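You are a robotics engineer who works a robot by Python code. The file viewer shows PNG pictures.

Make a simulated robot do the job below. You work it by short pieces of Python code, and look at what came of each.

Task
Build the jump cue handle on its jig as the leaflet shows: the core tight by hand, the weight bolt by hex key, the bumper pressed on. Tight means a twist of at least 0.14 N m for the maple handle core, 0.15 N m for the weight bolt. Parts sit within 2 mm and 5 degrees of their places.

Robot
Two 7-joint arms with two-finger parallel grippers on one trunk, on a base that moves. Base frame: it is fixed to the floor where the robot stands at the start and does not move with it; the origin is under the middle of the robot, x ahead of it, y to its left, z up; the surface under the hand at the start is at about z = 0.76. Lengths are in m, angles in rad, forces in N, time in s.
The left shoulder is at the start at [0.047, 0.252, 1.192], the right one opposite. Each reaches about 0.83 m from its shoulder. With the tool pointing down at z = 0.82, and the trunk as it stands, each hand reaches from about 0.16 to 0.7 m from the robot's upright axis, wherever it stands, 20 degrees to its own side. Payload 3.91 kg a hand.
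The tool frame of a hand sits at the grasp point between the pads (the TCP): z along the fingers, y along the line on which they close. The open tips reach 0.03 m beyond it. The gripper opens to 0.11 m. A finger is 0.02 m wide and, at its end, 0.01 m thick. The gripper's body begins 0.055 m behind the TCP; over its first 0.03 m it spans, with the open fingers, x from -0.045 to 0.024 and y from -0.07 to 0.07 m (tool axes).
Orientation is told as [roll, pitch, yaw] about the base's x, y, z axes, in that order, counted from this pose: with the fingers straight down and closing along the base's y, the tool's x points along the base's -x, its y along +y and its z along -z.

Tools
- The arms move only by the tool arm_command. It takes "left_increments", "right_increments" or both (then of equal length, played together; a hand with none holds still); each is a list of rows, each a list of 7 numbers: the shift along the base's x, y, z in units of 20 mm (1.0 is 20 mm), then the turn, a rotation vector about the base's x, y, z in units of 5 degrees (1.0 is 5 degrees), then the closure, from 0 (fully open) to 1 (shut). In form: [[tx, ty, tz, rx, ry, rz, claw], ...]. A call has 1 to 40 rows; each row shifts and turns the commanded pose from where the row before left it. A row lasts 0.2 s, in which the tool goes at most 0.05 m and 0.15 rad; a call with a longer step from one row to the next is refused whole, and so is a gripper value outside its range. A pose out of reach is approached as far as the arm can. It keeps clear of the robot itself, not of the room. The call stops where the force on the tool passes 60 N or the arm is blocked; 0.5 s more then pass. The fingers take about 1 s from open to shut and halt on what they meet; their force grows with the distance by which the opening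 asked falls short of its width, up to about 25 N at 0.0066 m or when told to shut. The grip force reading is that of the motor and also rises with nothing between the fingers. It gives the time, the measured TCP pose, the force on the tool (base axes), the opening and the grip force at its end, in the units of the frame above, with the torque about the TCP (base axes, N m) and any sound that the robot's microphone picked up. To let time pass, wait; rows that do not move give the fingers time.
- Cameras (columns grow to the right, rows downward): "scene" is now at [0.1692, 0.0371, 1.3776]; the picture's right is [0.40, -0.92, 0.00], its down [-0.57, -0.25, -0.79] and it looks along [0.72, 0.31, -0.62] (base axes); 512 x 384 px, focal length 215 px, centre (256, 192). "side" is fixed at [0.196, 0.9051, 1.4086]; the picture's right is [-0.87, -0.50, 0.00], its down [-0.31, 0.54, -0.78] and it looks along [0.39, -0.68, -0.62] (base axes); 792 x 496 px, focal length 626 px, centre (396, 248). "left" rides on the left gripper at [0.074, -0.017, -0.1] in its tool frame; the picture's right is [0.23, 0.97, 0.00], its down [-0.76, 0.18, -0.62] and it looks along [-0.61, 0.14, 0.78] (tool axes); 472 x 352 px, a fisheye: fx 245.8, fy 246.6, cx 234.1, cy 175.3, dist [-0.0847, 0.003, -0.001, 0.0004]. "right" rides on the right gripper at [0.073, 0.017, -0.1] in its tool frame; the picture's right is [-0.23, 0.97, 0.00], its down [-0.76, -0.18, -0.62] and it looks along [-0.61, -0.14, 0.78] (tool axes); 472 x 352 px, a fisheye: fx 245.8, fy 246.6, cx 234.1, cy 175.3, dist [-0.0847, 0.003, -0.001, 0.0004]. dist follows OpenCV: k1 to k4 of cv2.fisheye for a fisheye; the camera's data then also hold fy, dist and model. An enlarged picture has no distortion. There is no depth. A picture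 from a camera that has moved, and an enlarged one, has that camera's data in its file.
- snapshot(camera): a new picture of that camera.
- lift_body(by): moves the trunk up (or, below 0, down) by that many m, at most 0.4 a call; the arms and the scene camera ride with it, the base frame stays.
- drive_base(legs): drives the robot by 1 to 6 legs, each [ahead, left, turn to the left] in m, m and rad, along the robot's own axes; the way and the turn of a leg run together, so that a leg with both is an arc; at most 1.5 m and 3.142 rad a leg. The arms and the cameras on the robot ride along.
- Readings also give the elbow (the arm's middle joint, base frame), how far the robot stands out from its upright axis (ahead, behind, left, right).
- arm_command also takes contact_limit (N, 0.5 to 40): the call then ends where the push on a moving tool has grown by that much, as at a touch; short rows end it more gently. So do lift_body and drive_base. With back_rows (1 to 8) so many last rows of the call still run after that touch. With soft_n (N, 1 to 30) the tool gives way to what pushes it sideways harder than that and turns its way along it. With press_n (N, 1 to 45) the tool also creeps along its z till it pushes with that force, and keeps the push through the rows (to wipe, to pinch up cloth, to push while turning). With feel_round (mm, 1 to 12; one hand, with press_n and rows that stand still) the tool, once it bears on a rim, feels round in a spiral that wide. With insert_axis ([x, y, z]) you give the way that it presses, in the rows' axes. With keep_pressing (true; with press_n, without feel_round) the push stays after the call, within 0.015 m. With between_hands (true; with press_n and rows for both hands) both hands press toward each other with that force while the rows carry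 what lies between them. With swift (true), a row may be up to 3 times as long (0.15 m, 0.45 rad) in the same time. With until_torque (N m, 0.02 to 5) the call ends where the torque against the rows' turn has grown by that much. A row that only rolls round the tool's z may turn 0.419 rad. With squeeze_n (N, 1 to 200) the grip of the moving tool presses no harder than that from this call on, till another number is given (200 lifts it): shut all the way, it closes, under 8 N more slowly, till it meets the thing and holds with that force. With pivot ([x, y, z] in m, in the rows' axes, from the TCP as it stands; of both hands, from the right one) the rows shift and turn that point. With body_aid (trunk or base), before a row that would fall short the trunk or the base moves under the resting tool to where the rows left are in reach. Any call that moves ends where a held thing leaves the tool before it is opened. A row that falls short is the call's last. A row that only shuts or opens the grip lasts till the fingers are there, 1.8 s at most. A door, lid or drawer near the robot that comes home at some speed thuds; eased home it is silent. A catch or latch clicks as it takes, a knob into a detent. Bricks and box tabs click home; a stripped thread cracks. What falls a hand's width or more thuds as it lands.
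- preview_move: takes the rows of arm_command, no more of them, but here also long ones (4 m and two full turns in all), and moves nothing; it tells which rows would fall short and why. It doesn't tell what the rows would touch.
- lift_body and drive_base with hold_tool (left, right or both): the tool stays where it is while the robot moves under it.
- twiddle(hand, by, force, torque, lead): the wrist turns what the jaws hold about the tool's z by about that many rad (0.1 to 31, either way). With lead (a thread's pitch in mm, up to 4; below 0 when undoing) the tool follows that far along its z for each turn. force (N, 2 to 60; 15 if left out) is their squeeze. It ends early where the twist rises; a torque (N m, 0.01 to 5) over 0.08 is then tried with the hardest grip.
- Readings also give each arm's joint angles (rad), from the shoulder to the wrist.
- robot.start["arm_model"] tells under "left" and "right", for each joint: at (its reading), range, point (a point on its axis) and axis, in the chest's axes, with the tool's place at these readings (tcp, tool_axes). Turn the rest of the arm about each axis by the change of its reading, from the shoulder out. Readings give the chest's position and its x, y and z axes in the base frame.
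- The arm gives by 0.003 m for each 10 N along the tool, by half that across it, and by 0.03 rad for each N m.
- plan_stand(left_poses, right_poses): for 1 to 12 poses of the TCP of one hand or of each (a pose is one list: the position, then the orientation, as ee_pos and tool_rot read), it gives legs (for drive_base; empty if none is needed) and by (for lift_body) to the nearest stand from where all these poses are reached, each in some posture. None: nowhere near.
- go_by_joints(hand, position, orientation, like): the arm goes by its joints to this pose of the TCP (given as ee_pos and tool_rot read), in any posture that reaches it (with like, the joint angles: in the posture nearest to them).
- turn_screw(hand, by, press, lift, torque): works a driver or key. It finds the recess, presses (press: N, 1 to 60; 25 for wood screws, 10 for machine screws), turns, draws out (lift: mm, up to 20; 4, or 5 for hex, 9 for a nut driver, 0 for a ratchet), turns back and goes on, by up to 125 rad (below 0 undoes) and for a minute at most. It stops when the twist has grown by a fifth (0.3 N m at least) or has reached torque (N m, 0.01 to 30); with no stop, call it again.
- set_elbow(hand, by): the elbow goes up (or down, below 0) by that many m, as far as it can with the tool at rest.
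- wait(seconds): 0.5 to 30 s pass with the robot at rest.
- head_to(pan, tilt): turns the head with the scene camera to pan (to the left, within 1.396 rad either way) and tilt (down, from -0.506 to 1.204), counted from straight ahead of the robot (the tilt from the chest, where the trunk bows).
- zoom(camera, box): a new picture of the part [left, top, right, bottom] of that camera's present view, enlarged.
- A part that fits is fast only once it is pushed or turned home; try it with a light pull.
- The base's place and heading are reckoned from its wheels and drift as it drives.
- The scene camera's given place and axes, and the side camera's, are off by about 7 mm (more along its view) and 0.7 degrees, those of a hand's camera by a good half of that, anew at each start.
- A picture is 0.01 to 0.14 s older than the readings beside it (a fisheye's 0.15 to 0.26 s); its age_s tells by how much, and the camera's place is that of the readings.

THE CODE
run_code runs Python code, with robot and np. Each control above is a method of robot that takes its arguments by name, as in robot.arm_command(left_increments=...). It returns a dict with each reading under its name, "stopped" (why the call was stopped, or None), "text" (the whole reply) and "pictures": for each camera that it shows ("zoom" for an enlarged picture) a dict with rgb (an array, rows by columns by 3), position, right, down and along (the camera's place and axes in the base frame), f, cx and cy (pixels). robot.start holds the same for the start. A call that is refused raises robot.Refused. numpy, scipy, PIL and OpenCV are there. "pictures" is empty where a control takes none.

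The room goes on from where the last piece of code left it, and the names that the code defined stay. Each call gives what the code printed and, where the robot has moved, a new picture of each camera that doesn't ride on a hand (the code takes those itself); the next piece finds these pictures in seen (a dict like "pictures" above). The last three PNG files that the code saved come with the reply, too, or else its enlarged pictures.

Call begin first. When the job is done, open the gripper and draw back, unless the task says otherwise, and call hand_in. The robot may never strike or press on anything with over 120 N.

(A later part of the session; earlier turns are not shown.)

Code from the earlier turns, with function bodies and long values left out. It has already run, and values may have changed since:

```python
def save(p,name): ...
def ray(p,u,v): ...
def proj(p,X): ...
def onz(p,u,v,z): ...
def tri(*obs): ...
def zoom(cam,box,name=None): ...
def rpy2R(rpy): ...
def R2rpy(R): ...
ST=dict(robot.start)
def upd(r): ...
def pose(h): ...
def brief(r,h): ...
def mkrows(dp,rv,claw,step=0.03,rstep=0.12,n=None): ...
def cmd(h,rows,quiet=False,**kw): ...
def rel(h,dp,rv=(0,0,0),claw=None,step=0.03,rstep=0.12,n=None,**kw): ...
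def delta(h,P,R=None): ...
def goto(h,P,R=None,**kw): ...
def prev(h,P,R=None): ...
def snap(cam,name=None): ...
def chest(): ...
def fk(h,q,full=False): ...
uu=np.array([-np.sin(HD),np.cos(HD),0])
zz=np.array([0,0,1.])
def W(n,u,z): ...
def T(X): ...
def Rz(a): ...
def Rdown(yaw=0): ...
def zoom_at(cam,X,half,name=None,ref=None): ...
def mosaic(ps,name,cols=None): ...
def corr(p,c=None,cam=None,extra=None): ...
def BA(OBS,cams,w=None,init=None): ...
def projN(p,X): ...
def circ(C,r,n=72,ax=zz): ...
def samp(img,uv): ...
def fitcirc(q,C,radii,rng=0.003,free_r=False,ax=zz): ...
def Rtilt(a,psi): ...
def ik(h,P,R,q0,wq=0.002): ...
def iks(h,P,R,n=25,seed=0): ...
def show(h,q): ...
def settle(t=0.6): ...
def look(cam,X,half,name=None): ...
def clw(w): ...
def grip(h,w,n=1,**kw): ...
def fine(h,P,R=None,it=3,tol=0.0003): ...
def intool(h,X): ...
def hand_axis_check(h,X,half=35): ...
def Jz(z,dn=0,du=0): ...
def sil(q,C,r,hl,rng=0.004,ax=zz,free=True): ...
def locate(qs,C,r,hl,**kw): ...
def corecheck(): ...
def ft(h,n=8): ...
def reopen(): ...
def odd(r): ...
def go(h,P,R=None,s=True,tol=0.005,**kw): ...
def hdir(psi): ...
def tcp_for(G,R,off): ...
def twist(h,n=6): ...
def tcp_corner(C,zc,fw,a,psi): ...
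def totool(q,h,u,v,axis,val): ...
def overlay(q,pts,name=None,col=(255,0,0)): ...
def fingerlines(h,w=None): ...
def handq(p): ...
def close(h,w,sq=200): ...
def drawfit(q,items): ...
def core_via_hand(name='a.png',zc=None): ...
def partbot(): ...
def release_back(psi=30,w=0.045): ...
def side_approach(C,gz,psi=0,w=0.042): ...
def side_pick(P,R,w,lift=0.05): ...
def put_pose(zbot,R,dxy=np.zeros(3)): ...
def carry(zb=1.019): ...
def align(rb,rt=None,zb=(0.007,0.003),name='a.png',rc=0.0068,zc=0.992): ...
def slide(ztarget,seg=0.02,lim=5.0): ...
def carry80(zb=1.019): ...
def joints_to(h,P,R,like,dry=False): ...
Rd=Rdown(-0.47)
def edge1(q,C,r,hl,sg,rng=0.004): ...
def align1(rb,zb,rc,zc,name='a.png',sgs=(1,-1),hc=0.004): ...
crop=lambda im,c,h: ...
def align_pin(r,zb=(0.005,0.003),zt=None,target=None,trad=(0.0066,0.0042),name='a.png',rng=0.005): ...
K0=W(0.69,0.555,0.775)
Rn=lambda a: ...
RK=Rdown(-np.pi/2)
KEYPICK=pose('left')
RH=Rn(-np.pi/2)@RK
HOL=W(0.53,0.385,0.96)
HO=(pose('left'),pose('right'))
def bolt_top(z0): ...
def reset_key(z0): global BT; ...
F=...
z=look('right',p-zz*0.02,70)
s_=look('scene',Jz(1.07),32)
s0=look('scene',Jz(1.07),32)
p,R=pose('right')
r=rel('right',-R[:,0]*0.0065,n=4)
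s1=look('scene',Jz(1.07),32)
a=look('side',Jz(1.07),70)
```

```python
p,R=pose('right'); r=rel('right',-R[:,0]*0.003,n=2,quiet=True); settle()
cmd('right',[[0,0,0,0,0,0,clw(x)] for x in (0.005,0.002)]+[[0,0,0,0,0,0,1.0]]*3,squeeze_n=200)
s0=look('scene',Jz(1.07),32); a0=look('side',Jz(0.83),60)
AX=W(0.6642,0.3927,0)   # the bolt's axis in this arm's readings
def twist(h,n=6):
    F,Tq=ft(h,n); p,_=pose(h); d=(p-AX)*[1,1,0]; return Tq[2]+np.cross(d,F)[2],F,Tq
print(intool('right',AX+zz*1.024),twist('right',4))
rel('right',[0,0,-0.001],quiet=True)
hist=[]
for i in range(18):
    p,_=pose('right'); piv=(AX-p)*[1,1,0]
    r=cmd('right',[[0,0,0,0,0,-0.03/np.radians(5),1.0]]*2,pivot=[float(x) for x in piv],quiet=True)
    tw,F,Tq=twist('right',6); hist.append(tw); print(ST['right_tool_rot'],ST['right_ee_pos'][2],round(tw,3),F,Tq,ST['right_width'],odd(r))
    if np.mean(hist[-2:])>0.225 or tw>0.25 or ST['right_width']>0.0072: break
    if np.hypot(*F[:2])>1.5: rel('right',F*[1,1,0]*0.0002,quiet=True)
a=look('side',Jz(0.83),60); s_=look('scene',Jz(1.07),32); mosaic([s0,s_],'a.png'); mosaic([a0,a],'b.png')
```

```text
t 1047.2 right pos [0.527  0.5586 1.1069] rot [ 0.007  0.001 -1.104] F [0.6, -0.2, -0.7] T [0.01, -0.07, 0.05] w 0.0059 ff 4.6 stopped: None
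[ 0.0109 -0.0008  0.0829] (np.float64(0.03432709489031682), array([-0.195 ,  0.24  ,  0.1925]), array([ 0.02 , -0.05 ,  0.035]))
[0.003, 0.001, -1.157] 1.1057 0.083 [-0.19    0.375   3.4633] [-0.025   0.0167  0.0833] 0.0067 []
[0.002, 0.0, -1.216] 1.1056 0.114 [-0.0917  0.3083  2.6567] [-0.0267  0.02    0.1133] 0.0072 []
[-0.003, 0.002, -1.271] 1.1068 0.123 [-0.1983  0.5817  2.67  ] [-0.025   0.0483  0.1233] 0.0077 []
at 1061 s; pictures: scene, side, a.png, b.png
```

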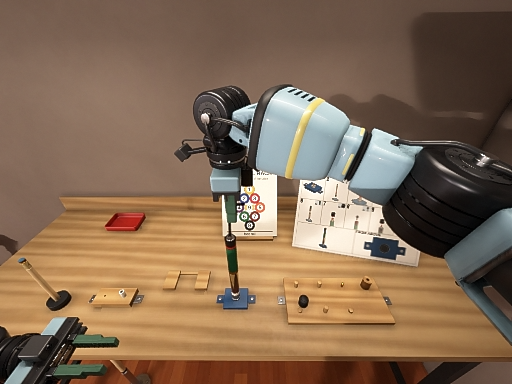

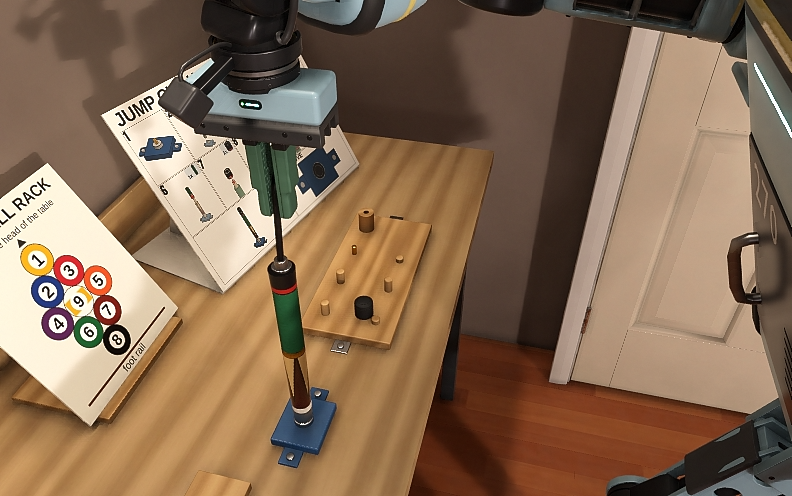

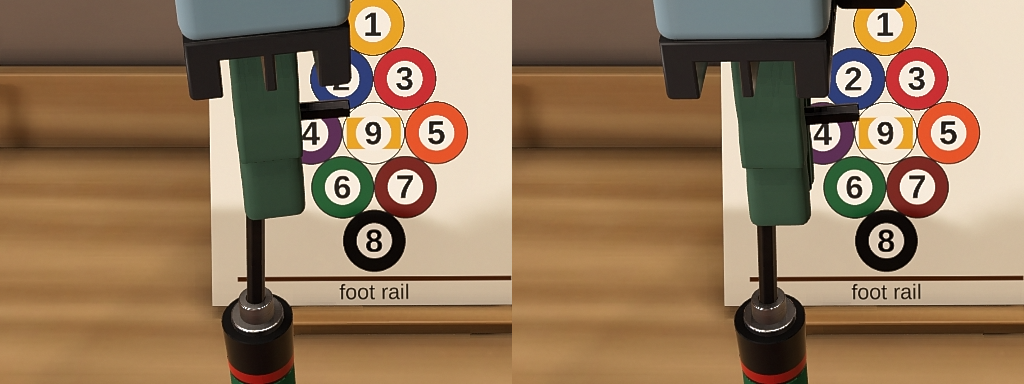

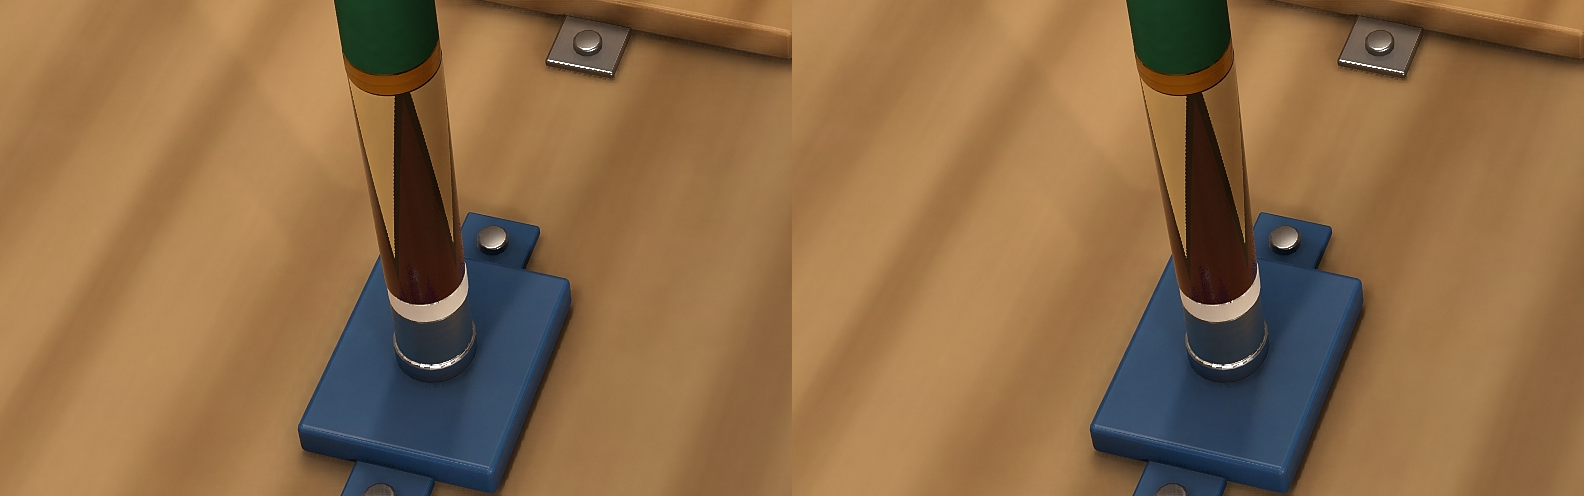

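```python
print(ST['right_finger_force'],ST['right_width'])
p,_=pose('right'); piv=(AX-p)*[1,1,0]
r=cmd('right',[[0,0,0,0,0,0.03/np.radians(5),1.0]]*6,pivot=[float(x) for x in piv]); print(twist('right',3))
grip('right',0.012); settle(0.5)
r=cmd('right',[[0,0,0,0,0,0,1.0]],squeeze_n=200); settle(1.0); brief(ST,'right'); print(twist('right',3))
s_=look('scene',Jz(1.07),32); save(s_,'a.png')
```

```text
8.9 0.0077
t 1062.3 right pos [0.5263 0.5589 1.1044] rot [ 0.006  0.    -1.098] F [-0.2, 0.5, 2.6] T [0.03, -0.05, 0.02] w 0.0062 ff 4.2 stopped: None
(np.float64(0.011398483931083087), array([0.4067, 0.2   , 2.92  ]), array([ 0.0267, -0.05  ,  0.0067]))
t 1064.4 right pos [0.5265 0.5588 1.1043] rot [ 0.006  0.    -1.098] F [-0.1, -0.8, 0.2] T [-0.03, -0.02, -0.02] w 0.0117 ff 0.0 stopped: None
t 1065.8 right pos [0.5262 0.559  1.1044] rot [ 0.008 -0.002 -1.097] F [0.9, 0.5, 2.7] T [0.0, -0.06, 0.02] w 0.0058 ff 25.1 stopped: None
t 1066.8 right pos [0.5263 0.559  1.1044] rot [ 0.008 -0.002 -1.097] F [0.4, 0.7, 2.5] T [0.02, -0.08, 0.03] w 0.0058 ff 24.0 stopped: None
(np.float64(0.05821810812107148), array([0.2567, 0.5667, 2.2933]), array([ 0.0133, -0.0567,  0.0533]))
at 1068 s; pictures: scene, side, a.png
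```

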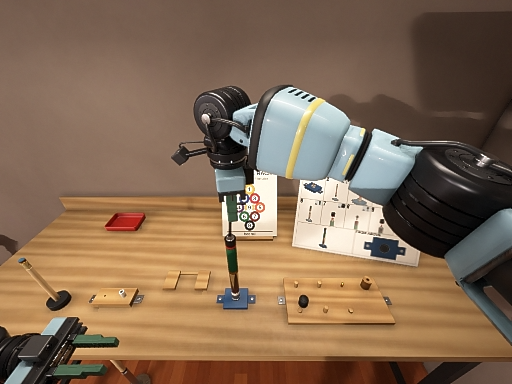

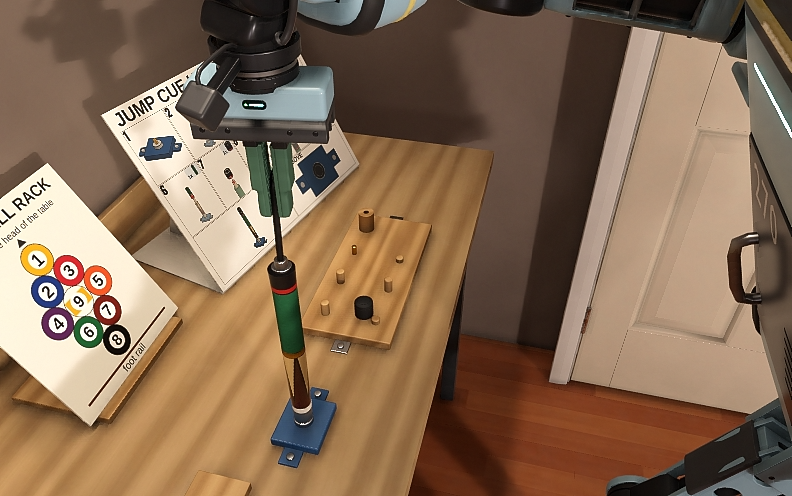

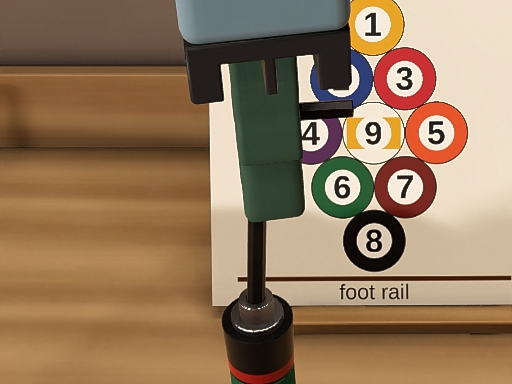

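```python
hist=[]
for i in range(20):
    p,_=pose('right'); piv=(AX-p)*[1,1,0]
    r=cmd('right',[[0,0,0,0,0,-0.03/np.radians(5),1.0]]*2,pivot=[float(x) for x in piv],quiet=True)
    tw,F,Tq=twist('right',6); hist.append(tw); print(ST['right_tool_rot'],ST['right_ee_pos'][2],round(tw,3),F,Tq,ST['right_width'],ST['right_finger_force'],odd(r))
    if (len(hist)>1 and np.mean(hist[-2:])>0.222) or tw>0.26 or ST['right_width']>0.0072: break
    if np.hypot(*F[:2])>1.5: rel('right',F*[1,1,0]*0.0002,quiet=True)
a=look('side',Jz(0.83),60); s_=look('scene',Jz(1.07),32); save(s_,'a.png'); mosaic([a0,a],'b.png')
```

```text
[0.003, -0.002, -1.155] 1.1059 0.133 [-0.8683  2.2817  0.2   ] [ 0.025  -0.0183  0.1333] 0.0054 25.5 []
[0.005, 0.002, -1.219] 1.1047 0.162 [-0.4767  0.8483  0.0583] [-0.0817 -0.0267  0.1633] 0.0057 25.7 []
[0.002, 0.0, -1.276] 1.1054 0.186 [-1.1417  2.2933 -0.0067] [-0.025   0.0033  0.19  ] 0.0056 24.8 []
[0.003, -0.002, -1.339] 1.1059 0.183 [-0.33    2.3733 -0.0183] [-0.02   -0.0167  0.18  ] 0.0057 24.9 []
[0.002, -0.001, -1.396] 1.1059 0.188 [-0.4217  1.4283  0.3333] [-0.0533 -0.0133  0.1883] 0.0057 24.9 []
[0.006, -0.001, -1.455] 1.1056 0.171 [1.04 1.85 0.43] [-0.045  -0.0767  0.1617] 0.0056 24.7 []
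[0.001, 0.002, -1.516] 1.1056 0.183 [0.0733 1.1967 0.2133] [-0.0667 -0.005   0.1817] 0.0058 25.3 []
[0.001, 0.001, -1.573] 1.1055 0.197 [-0.3433  2.775   0.1017] [0.0017 0.0167 0.1983] 0.0058 25.3 []
[0.004, 0.0, -1.637] 1.1053 0.2 [0.355  1.42   2.6517] [-0.0517  0.0033  0.1967] 0.0058 24.9 []
[0.004, -0.001, -1.696] 1.1062 0.198 [0.45   2.6717 2.5983] [-0.0083  0.03    0.1967] 0.0058 25.1 []
[0.004, -0.003, -1.756] 1.1062 0.197 [0.2083 1.44   2.7417] [-0.0383  0.0383  0.1967] 0.0056 24.8 []
[0.006, -0.004, -1.815] 1.1046 0.21 [1.6817 1.9783 0.5617] [-0.0117 -0.0067  0.2   ] 0.0059 25.1 []
[0.0, -0.004, -1.874] 1.1045 0.27 [0.8283 1.0167 2.685 ] [-0.0533  0.0467  0.265 ] 0.0062 25.5 []
at 1119 s; pictures: scene, side, a.png, b.png
```

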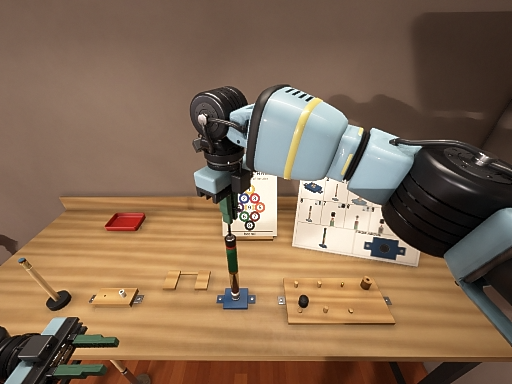

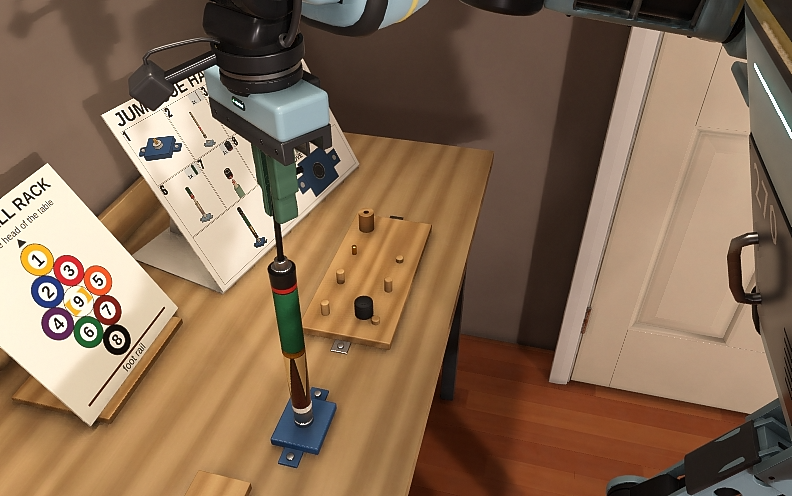

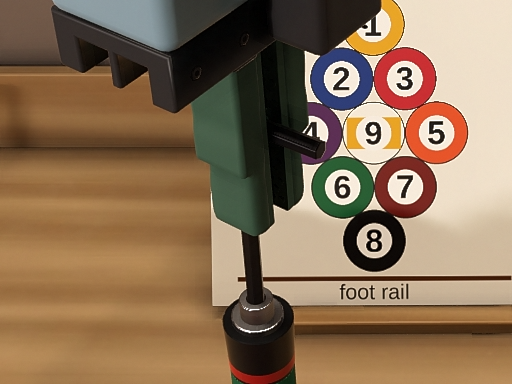

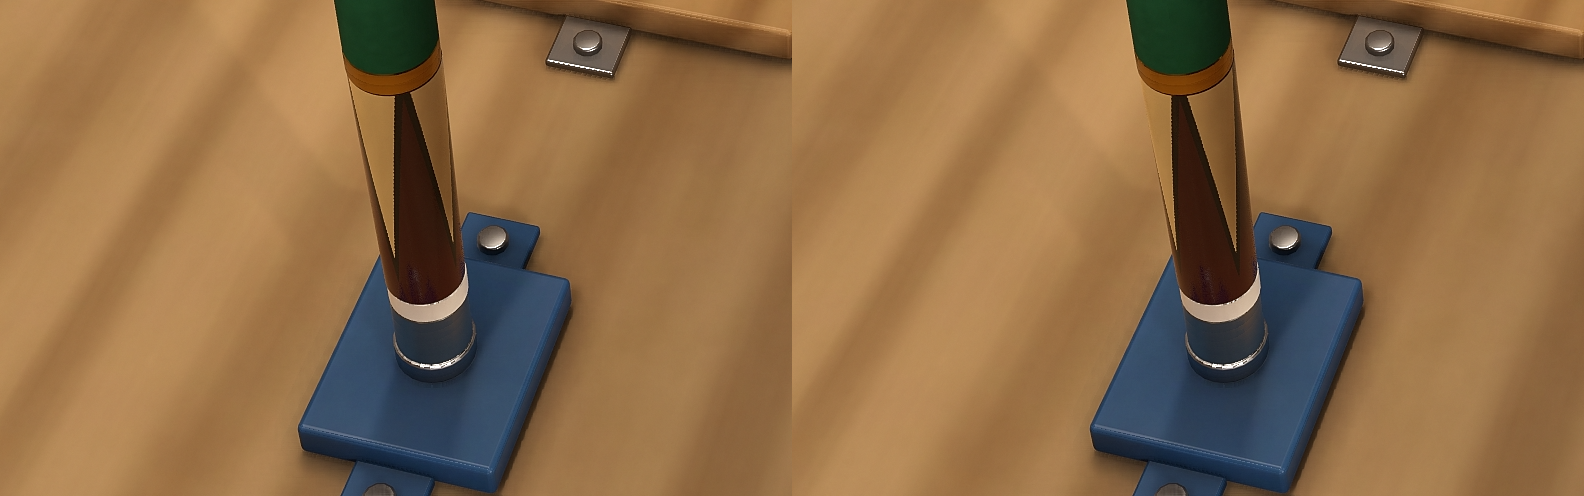

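```python
for i in range(10):
    p,_=pose('right'); piv=(AX-p)*[1,1,0]
    r=cmd('right',[[0,0,0,0,0,0.025/np.radians(5),1.0]],pivot=[float(x) for x in piv],quiet=True)
    tw,F,Tq=twist('right',3); print(ST['right_tool_rot'],round(tw,3),F,ST['right_width'])
    if tw<0.035: break
r=rel('right',[0,0,0.016],step=0.002,contact_limit=8); settle(); assert not r['stopped']
BT,a=bolt_top(1.024); save(a,'b.png')
p,R=pose('right'); go('right',p+[0,0,0.02],R,s=False)
go('right',W(0.55,0.37,1.14),Rdown(-0.8),s=False); go('right',W(0.537,0.3625,1.10),Rdown(0),s=False); go('right',W(0.537,0.3625,1.012),Rdown(0),step=0.02)
p,R=pose('right'); a=look('side',p-zz*0.04,70); s_=look('scene',p-zz*0.04,40); qa=corr(a); qs=corr(s_)
k1,i1=locate([qa,qs],p+R@[0.007,0,0.075],0.0032,0.004,rng=0.006); k2,i2=locate([qa,qs],p+R@[0.007,0,0.055],0.0032,0.003,rng=0.006); print(T(k1),i1,T(k2),i2)
mosaic([overlay(qa,[[k1,k2]]),overlay(qs,[[k1,k2]])],'a.png')
```

```text
[0.001, -0.005, -1.848] 0.167 [0.6667 0.7267 0.1733] 0.0057
[0.004, -0.005, -1.829] 0.096 [0.9433 0.24   2.6767] 0.0055
[0.006, -0.002, -1.802] 0.027 [ 0.5033 -0.49   -0.0033] 0.0055
t 1126.6 right pos [0.5202 0.5629 1.1211] rot [ 0.004  0.    -1.802] F [0.1, 0.2, 0.1] T [0.02, -0.03, 0.0] w 0.0055 ff 24.7 stopped: None
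bolt top [0.6663 0.3937 1.0241] 2.0683545657660156
[0.5337 0.3656 0.937 ] [(np.float64(-0.95), np.float64(6.6), np.float64(7.4)), (np.float64(-2.75), np.float64(5.9), np.float64(10.4))] [0.5343 0.3656 0.957 ] [(np.float64(-1.55), np.float64(6.6), np.float64(8.5)), (np.float64(-2.8), np.float64(5.7), np.float64(4.8))]
at 1134 s; pictures: scene, side, b.png, a.png
```

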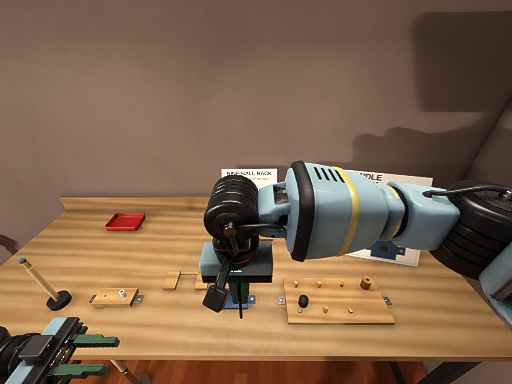

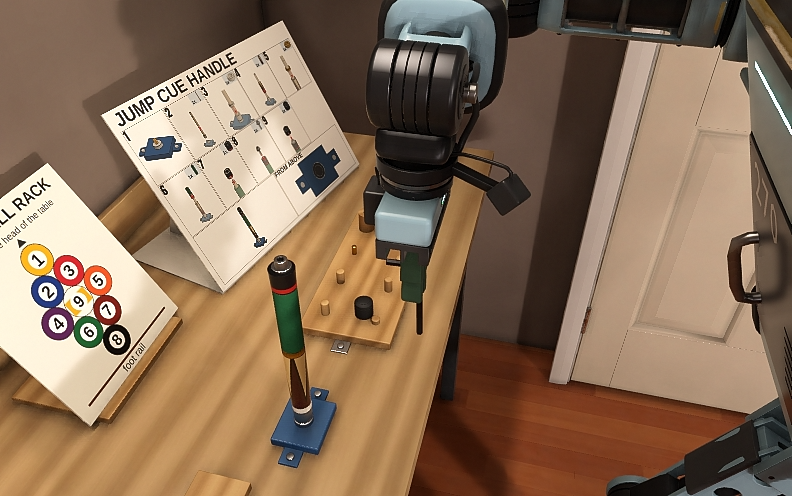

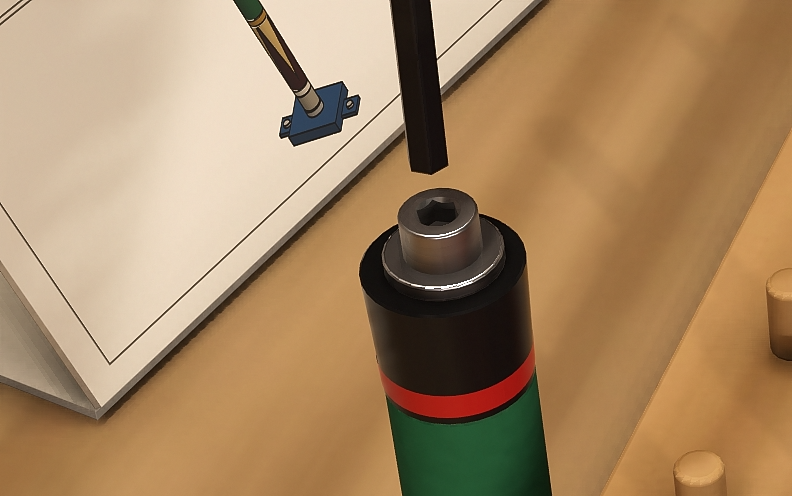

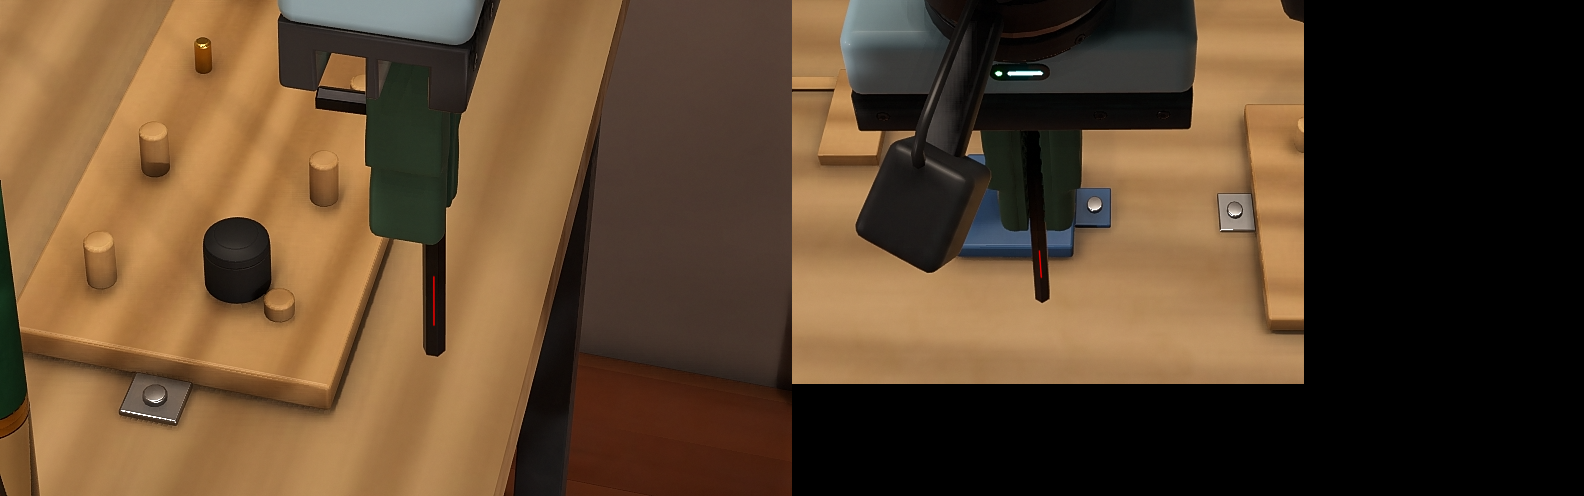

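```python
p,R=pose('right'); piv=k2-p
rel('right',W(-0.0031,-0.0016,0),-uu*0.028,n=3,pivot=[float(x) for x in piv],quiet=True); settle()
p,R=pose('right'); a=look('side',p-zz*0.04,70); s_=look('scene',p-zz*0.04,40); qa=corr(a); qs=corr(s_)
k1,i1=locate([qa,qs],W(0.5312,0.364,0.937),0.0032,0.004,rng=0.005); k2,i2=locate([qa,qs],W(0.5312,0.364,0.957),0.0032,0.003,rng=0.005); print(T(k1),T(k2))
dk=(k2-W(0.5312,0.364,0.957))*[1,1,0]
go('left',HOL+dk+uu*0.08,RH,s=False); go('left',HOL+dk+uu*0.03,RH,step=0.012)
r=goto('left',HOL+dk,RH,step=0.004,contact_limit=3); settle(); print(T(pose('left')[0]),T(HO[0][0]))
a=look('side',k2,60); z=look('right',k2+zz*0.01,60); mosaic([a,z],'a.png')
```

```text
[0.5303 0.3635 0.937 ] [0.5304 0.3635 0.957 ]
t 1141.3 left pos [0.3941 0.5222 0.959 ] rot [ 0.255 -1.568 -1.531] F [0.6, 0.3, 0.3] T [0.05, 0.0, -0.05] w 0.0299 ff 0.0 stopped: None
[0.5286 0.3858 0.959 ] [0.5298 0.3851 0.9612]
at 1142 s; pictures: scene, side, a.png
```

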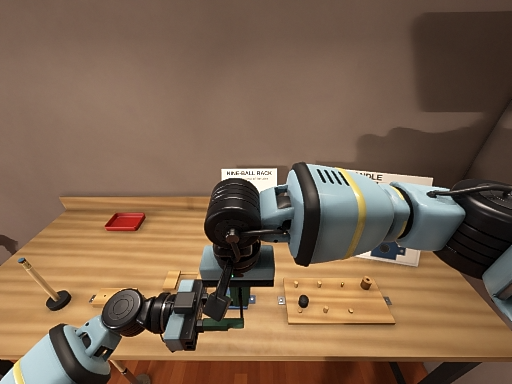

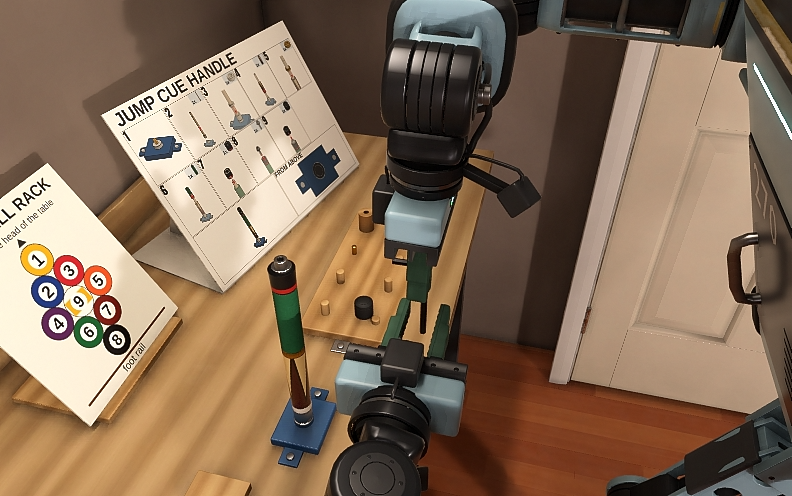

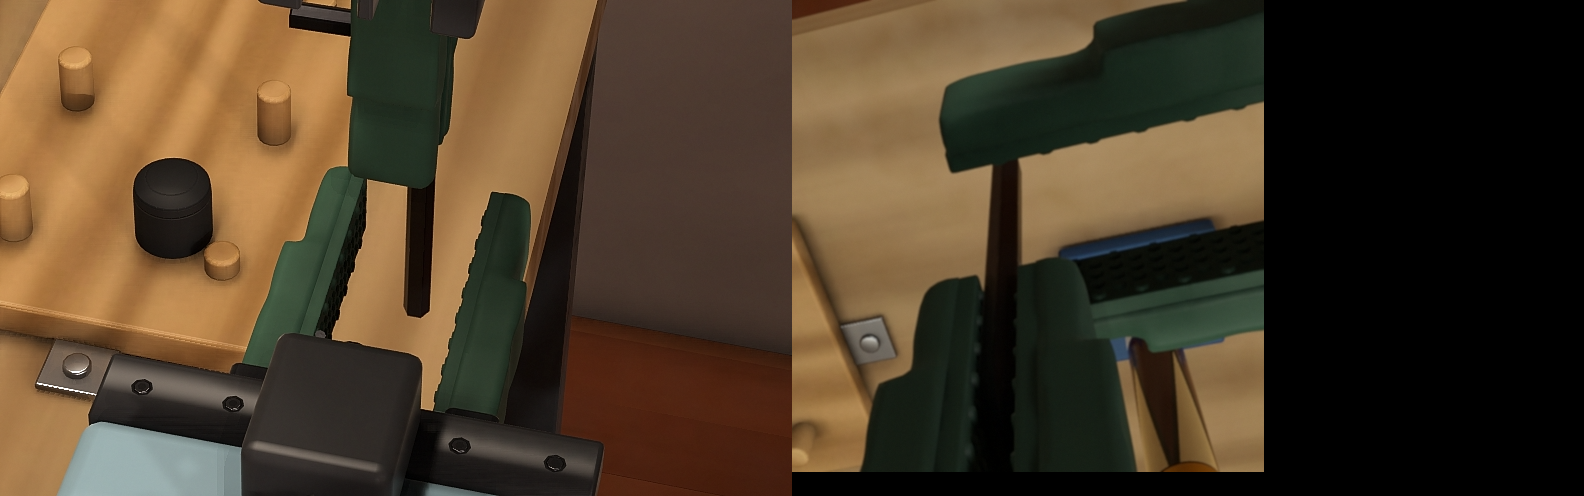

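```python
rel('left',W(0,-0.001,0.0015),quiet=True)
cmd('left',[[0,0,0,0,0,0,clw(x)] for x in (0.02,0.014,0.009)]+[[0,0,0,0,0,0,1.0]]*4,squeeze_n=200); settle(0.6); print(ST['right_mean force'],ST['left_mean force'],ST['left_width'],ST['left_finger_force'])
assert 0.003<ST['left_width']<0.008 and ST['left_finger_force']>18
r=grip('right',0.03); print(odd(r)); settle(0.5)
p,R=pose('right'); go('right',p+[0,0,0.075],R,step=0.015,s=False); go('right',W(0.56,0.2,1.08),Rdown(0),s=False)
go('left',W(0.53,0.46,0.96),RH,s=False); go('left',W(0.58,0.54,0.95),Rn(-np.pi/4)@RK,s=False,rstep=0.09); go('left',W(0.68,0.565,0.90),RK,s=False,rstep=0.09)
go('left',KEYPICK[0]+[0,0,0.04],RK,step=0.015)
p,R=pose('left'); z3=look('left',p+R@[-0.01,0,0.0225],85); s_=look('scene',p+R@[-0.01,0,0.0225],32); mosaic([z3,s_],'a.png')
```

```text
t 1144.7 left pos [0.3953 0.5209 0.9587] rot [-0.55  -1.568 -0.724] F [3.1, 1.0, -0.7] T [-0.02, 0.09, 0.08] w 0.006 ff 25.0 stopped: None
[-2.28, -0.68, -0.23] [2.45, 0.4, -0.1] 0.006 25.3
t 1145.9 right pos [0.4071 0.5008 1.012 ] rot [ 0.004 -0.022  0.294] F [-0.5, 0.9, 0.2] T [-0.02, 0.0, -0.01] w 0.0297 ff 0.0 stopped: None
[]
at 1157 s; pictures: scene, side, a.png
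```

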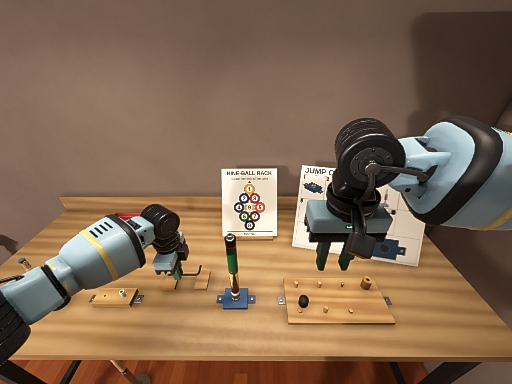

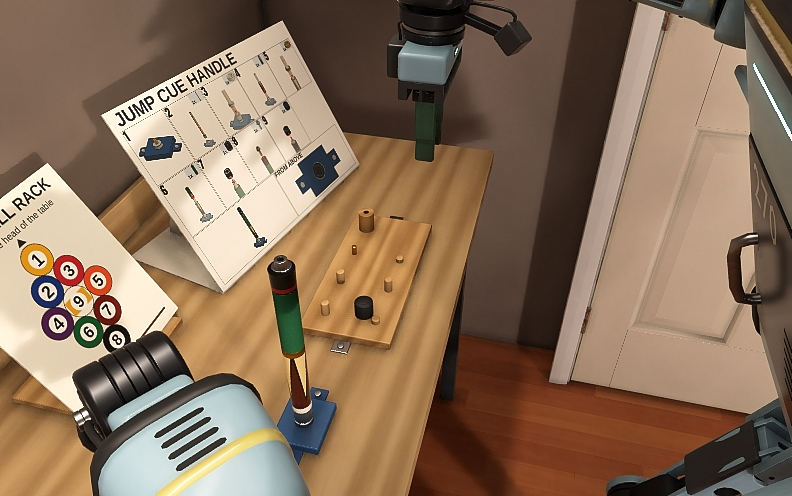

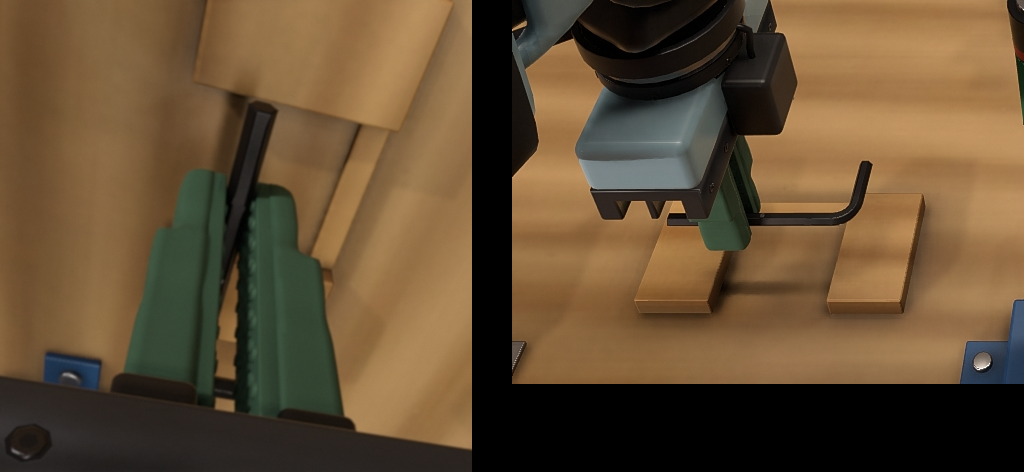

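```python
go('left',KEYPICK[0]+W(0,0.002,0.008),RK,step=0.008)
r=rel('left',[0,0,-0.013],step=0.001,contact_limit=2.5); settle(); print(T(pose('left')[0]))
assert r['stopped']
r=grip('left',0.024); print(odd(r)); settle(0.5)
p,R=pose('left'); go('left',p+[0,0,0.04],R,step=0.008,s=False); go('left',p+[0,0,0.12],R)
z3=look('left',W(0.712,0.555,0.776),75)
go('left',W(0.60,0.62,0.99),Rdown(-0.8),s=False); go('left',W(0.45,0.70,0.98),Rdown(0)); show('left',np.array(ST['left_joint angles']))
s_=look('scene',K0,32); mosaic([z3,s_],'a.png')
BP=W(0.641,0.205,0.79)
a=look('side',BP,42); b=look('scene',BP,32); qa=corr(a); qb=corr(b)
c,i=locate([qa,qb],W(0.641,0.205,0.782),0.0135,0.004,rng=0.006); print(T(c),i)
mosaic([drawfit(qa,[(np.r_[c[:2],z_],0.0135) for z_ in (0.772,0.792)]+[(np.r_[c[:2],0.797],0.009)]),b],'b.png')
```

```text
t 1161.7 left pos [0.5178 0.749  0.7984] rot [ 0.002  0.003 -1.278] F [0.2, -0.1, 0.4] T [-0.03, 0.0, 0.02] w 0.006 ff 24.9 stopped: stopped in row 12 (left hand): the force on the tool changed by as much as was asked; the commanded pose now lies on the row's line, as far along as the tool got
[0.7126 0.5668 0.7984]
t 1162.8 left pos [0.5177 0.749  0.7984] rot [ 0.002  0.003 -1.278] F [1.0, -0.2, -0.4] T [0.02, 0.0, 0.02] w 0.0241 ff 0.1 stopped: None
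[]
[ 1.19  1.46 -0.9   2.35  1.48 -1.58  0.85] margin 0.17 elbow [0.227 0.915 1.169] wrist [0.45  0.702 1.171]
[0.6443 0.2005 0.782 ] [(np.float64(-1.8), np.float64(26.8), np.float64(7.6)), (np.float64(3.0), np.float64(26.6), np.float64(7.3))]
at 1171 s; pictures: scene, side, a.png, b.png
```

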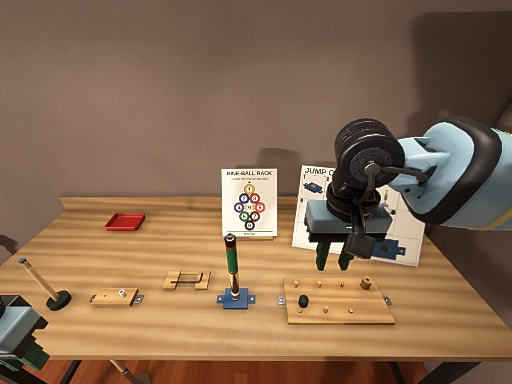

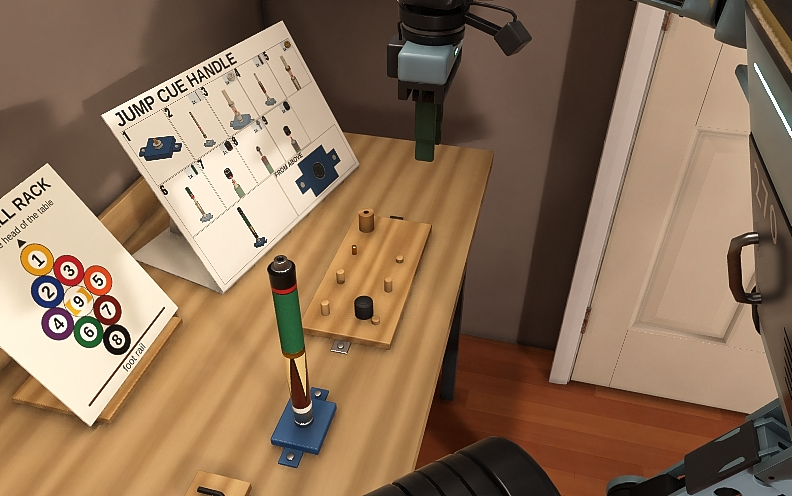

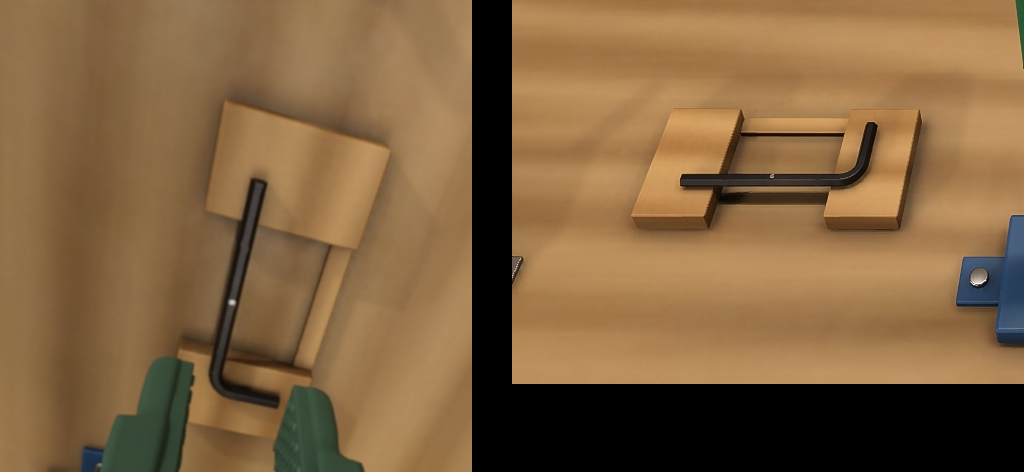

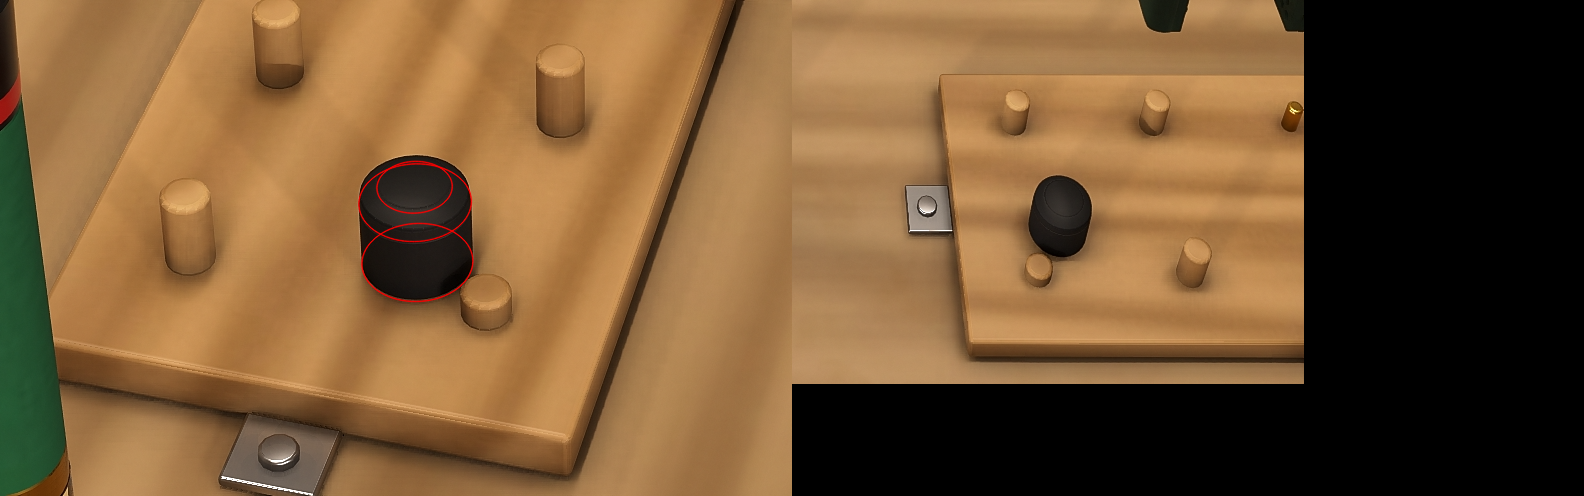

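```python
Xu=np.r_[c[:2],0.797]
go('right',Xu+[0,0,0.14],Rdown(0),s=False,claw=clw(0.042)); go('right',Xu+[0,0,0.04],Rdown(0),step=0.02)
z=look('right',Xu,40); q=handq(z); o,e,rr,s=sil(q,Xu-zz*0.012,0.0134,0.004); print(o,rr,T(e))
go('right',np.r_[c[:2],0.812]+e*o*0.7,Rdown(0),step=0.008)
close('right',0.026); settle(0.5); print(ST['right_mean force'],ST['right_width'],ST['right_finger_force']); p0,_=pose('right')
r=rel('right',[0,0,0.04],step=0.005,contact_limit=6); settle(); brief(ST,'right')
p,R=pose('right'); held_top=np.array([0,0,p0[2]-0.799]); HGT=0.027; print(held_top)
z2=look('right',p-zz*0.025,45); mosaic([z,z2],'b.png')
CT2=W(0.6642,0.3930,1.0131)
go('right',W(0.64,0.22,1.0),Rdown(0),s=False); go('right',put_pose(1.055,Rd,W(0,-0.10,0)),Rd,s=False); go('right',put_pose(1.05,Rd),Rd,s=False); go('right',put_pose(1.032,Rd),Rd,step=0.008)
d=align1(0.0134,(0.003,0.002),0.0134,1.003)
```

```text
0.0002499999999999742 0.013649999999999995 [-0.2785 -0.9604  0.    ]
t 1178.4 right pos [0.5602 0.3782 0.811 ] rot [ 0.009 -0.001  0.3  ] F [-0.6, 0.0, 0.0] T [0.01, -0.01, -0.04] w 0.0262 ff 24.9 stopped: None
[-0.2, 0.19, -0.17] 0.0262 24.7
t 1180.9 right pos [0.5586 0.3774 0.852 ] rot [ 0.009 -0.001  0.3  ] F [0.1, 0.0, 0.6] T [0.0, 0.02, -0.04] w 0.0262 ff 24.7 stopped: None
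t 1181.5 right pos [0.5587 0.3771 0.8516] rot [ 0.009 -0.001  0.3  ] F [-0.6, -0.6, -1.0] T [0.02, 0.02, -0.01] w 0.0262 ff 24.8 stopped: None
[0.    0.    0.012]
side part -1.24 (3.4) core -1.15 (1.4)
scene part -1.28 (3.8) core -1.36 (2.5)
move [-0.1337  0.0585  0.    ] bot 1.0338
at 1187 s; pictures: scene, side, b.png, a.png
```

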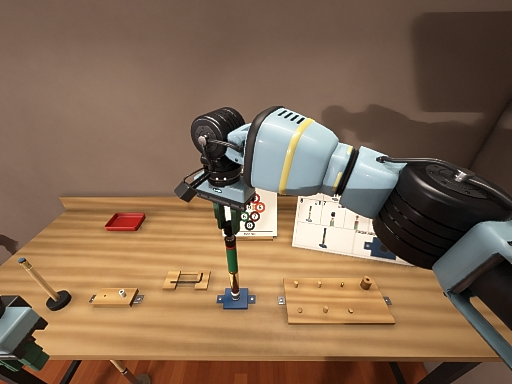

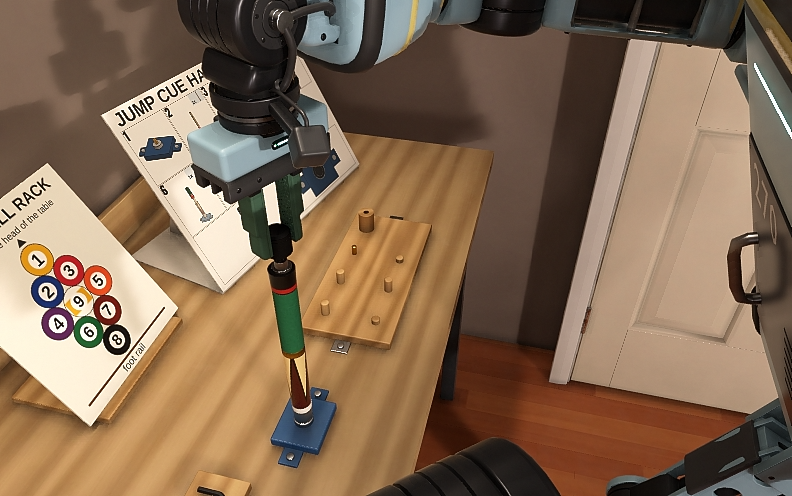

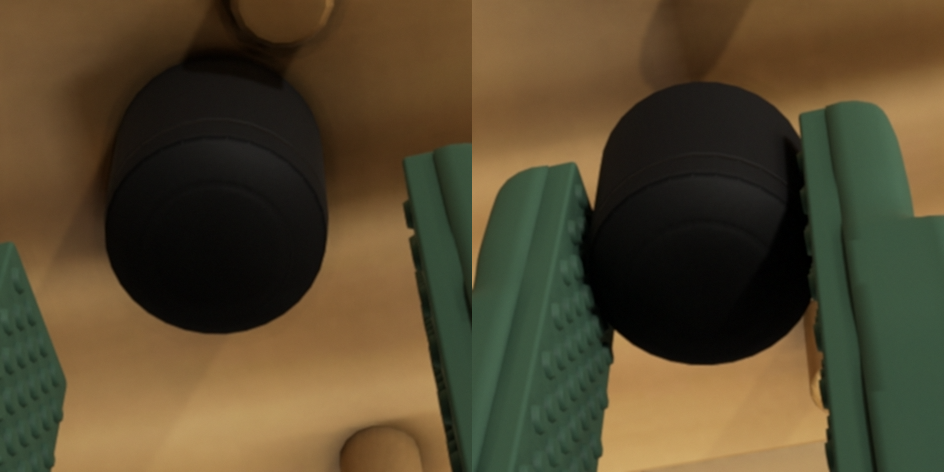

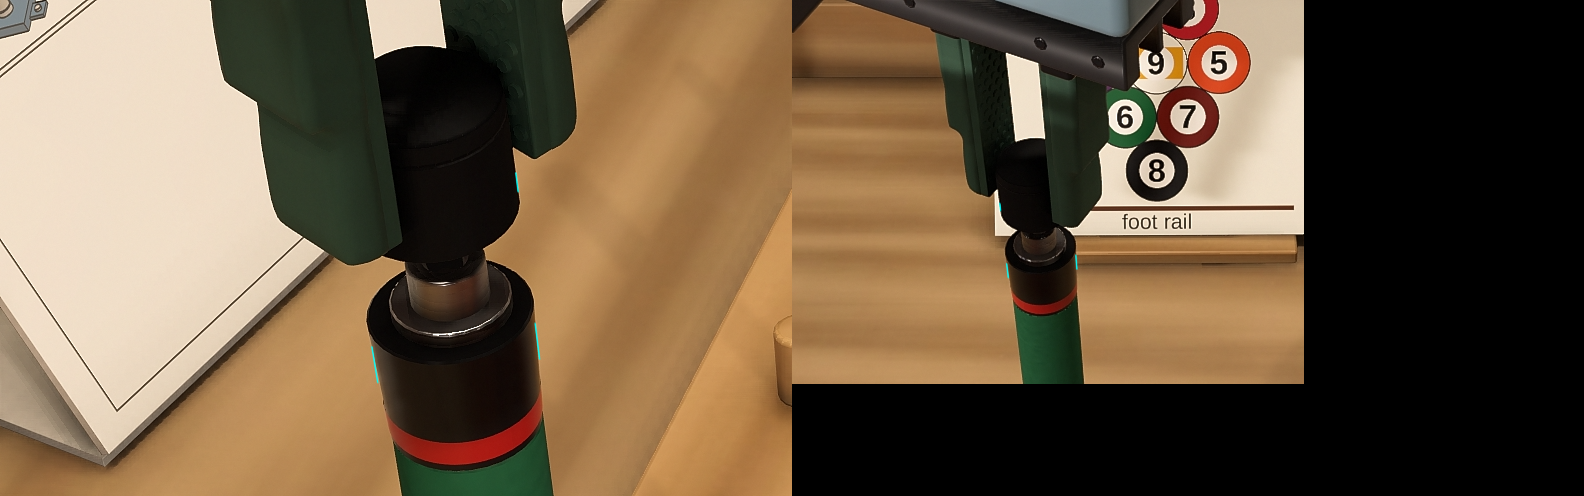

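```python
rel('right',W(-0.0003,0,-0.005),n=3,quiet=True); settle()
for i in range(4):
    d=align1(0.0134,(0.003,0.002),0.0134,1.003)+W(-0.0003,0,0)
    if np.linalg.norm(d)<0.0006: break
    rel('right',d*0.6,quiet=True); settle()
r=rel('right',[0,0,-0.016],step=0.001,contact_limit=4); print(odd(r)); settle(); print(partbot(),ST['right_mean force'])
a=look('side',Jz(1.02),42); s_=look('scene',Jz(1.02),32); mosaic([a,s_],'a.png')
zl=zoom('side',[215,185,305,260],'b.png')
```

```text
side part -0.56 (3.3) core -0.77 (1.3)
scene part -0.76 (3.8) core -0.32 (2.5)
move [ 0.422  -0.3754  0.    ] bot 1.0284
t 1192.3 right pos [0.522  0.5701 1.0536] rot [ 0.    -0.002 -0.182] F [0.4, -0.3, 0.2] T [0.03, -0.01, -0.03] w 0.0262 ff 24.4 stopped: stopped in row 16 (right hand): the force on the tool changed by as much as was asked; the commanded pose now lies on the row's line, as far along as the tool got
["stopped in row 16 (right hand): the force on the tool changed by as much as was asked; the commanded pose now lies on the row's line, as far along as the tool got"]
1.0146000239999922 [-0.11, -0.41, 0.18]
at 1193 s; pictures: scene, side, a.png, b.png
```

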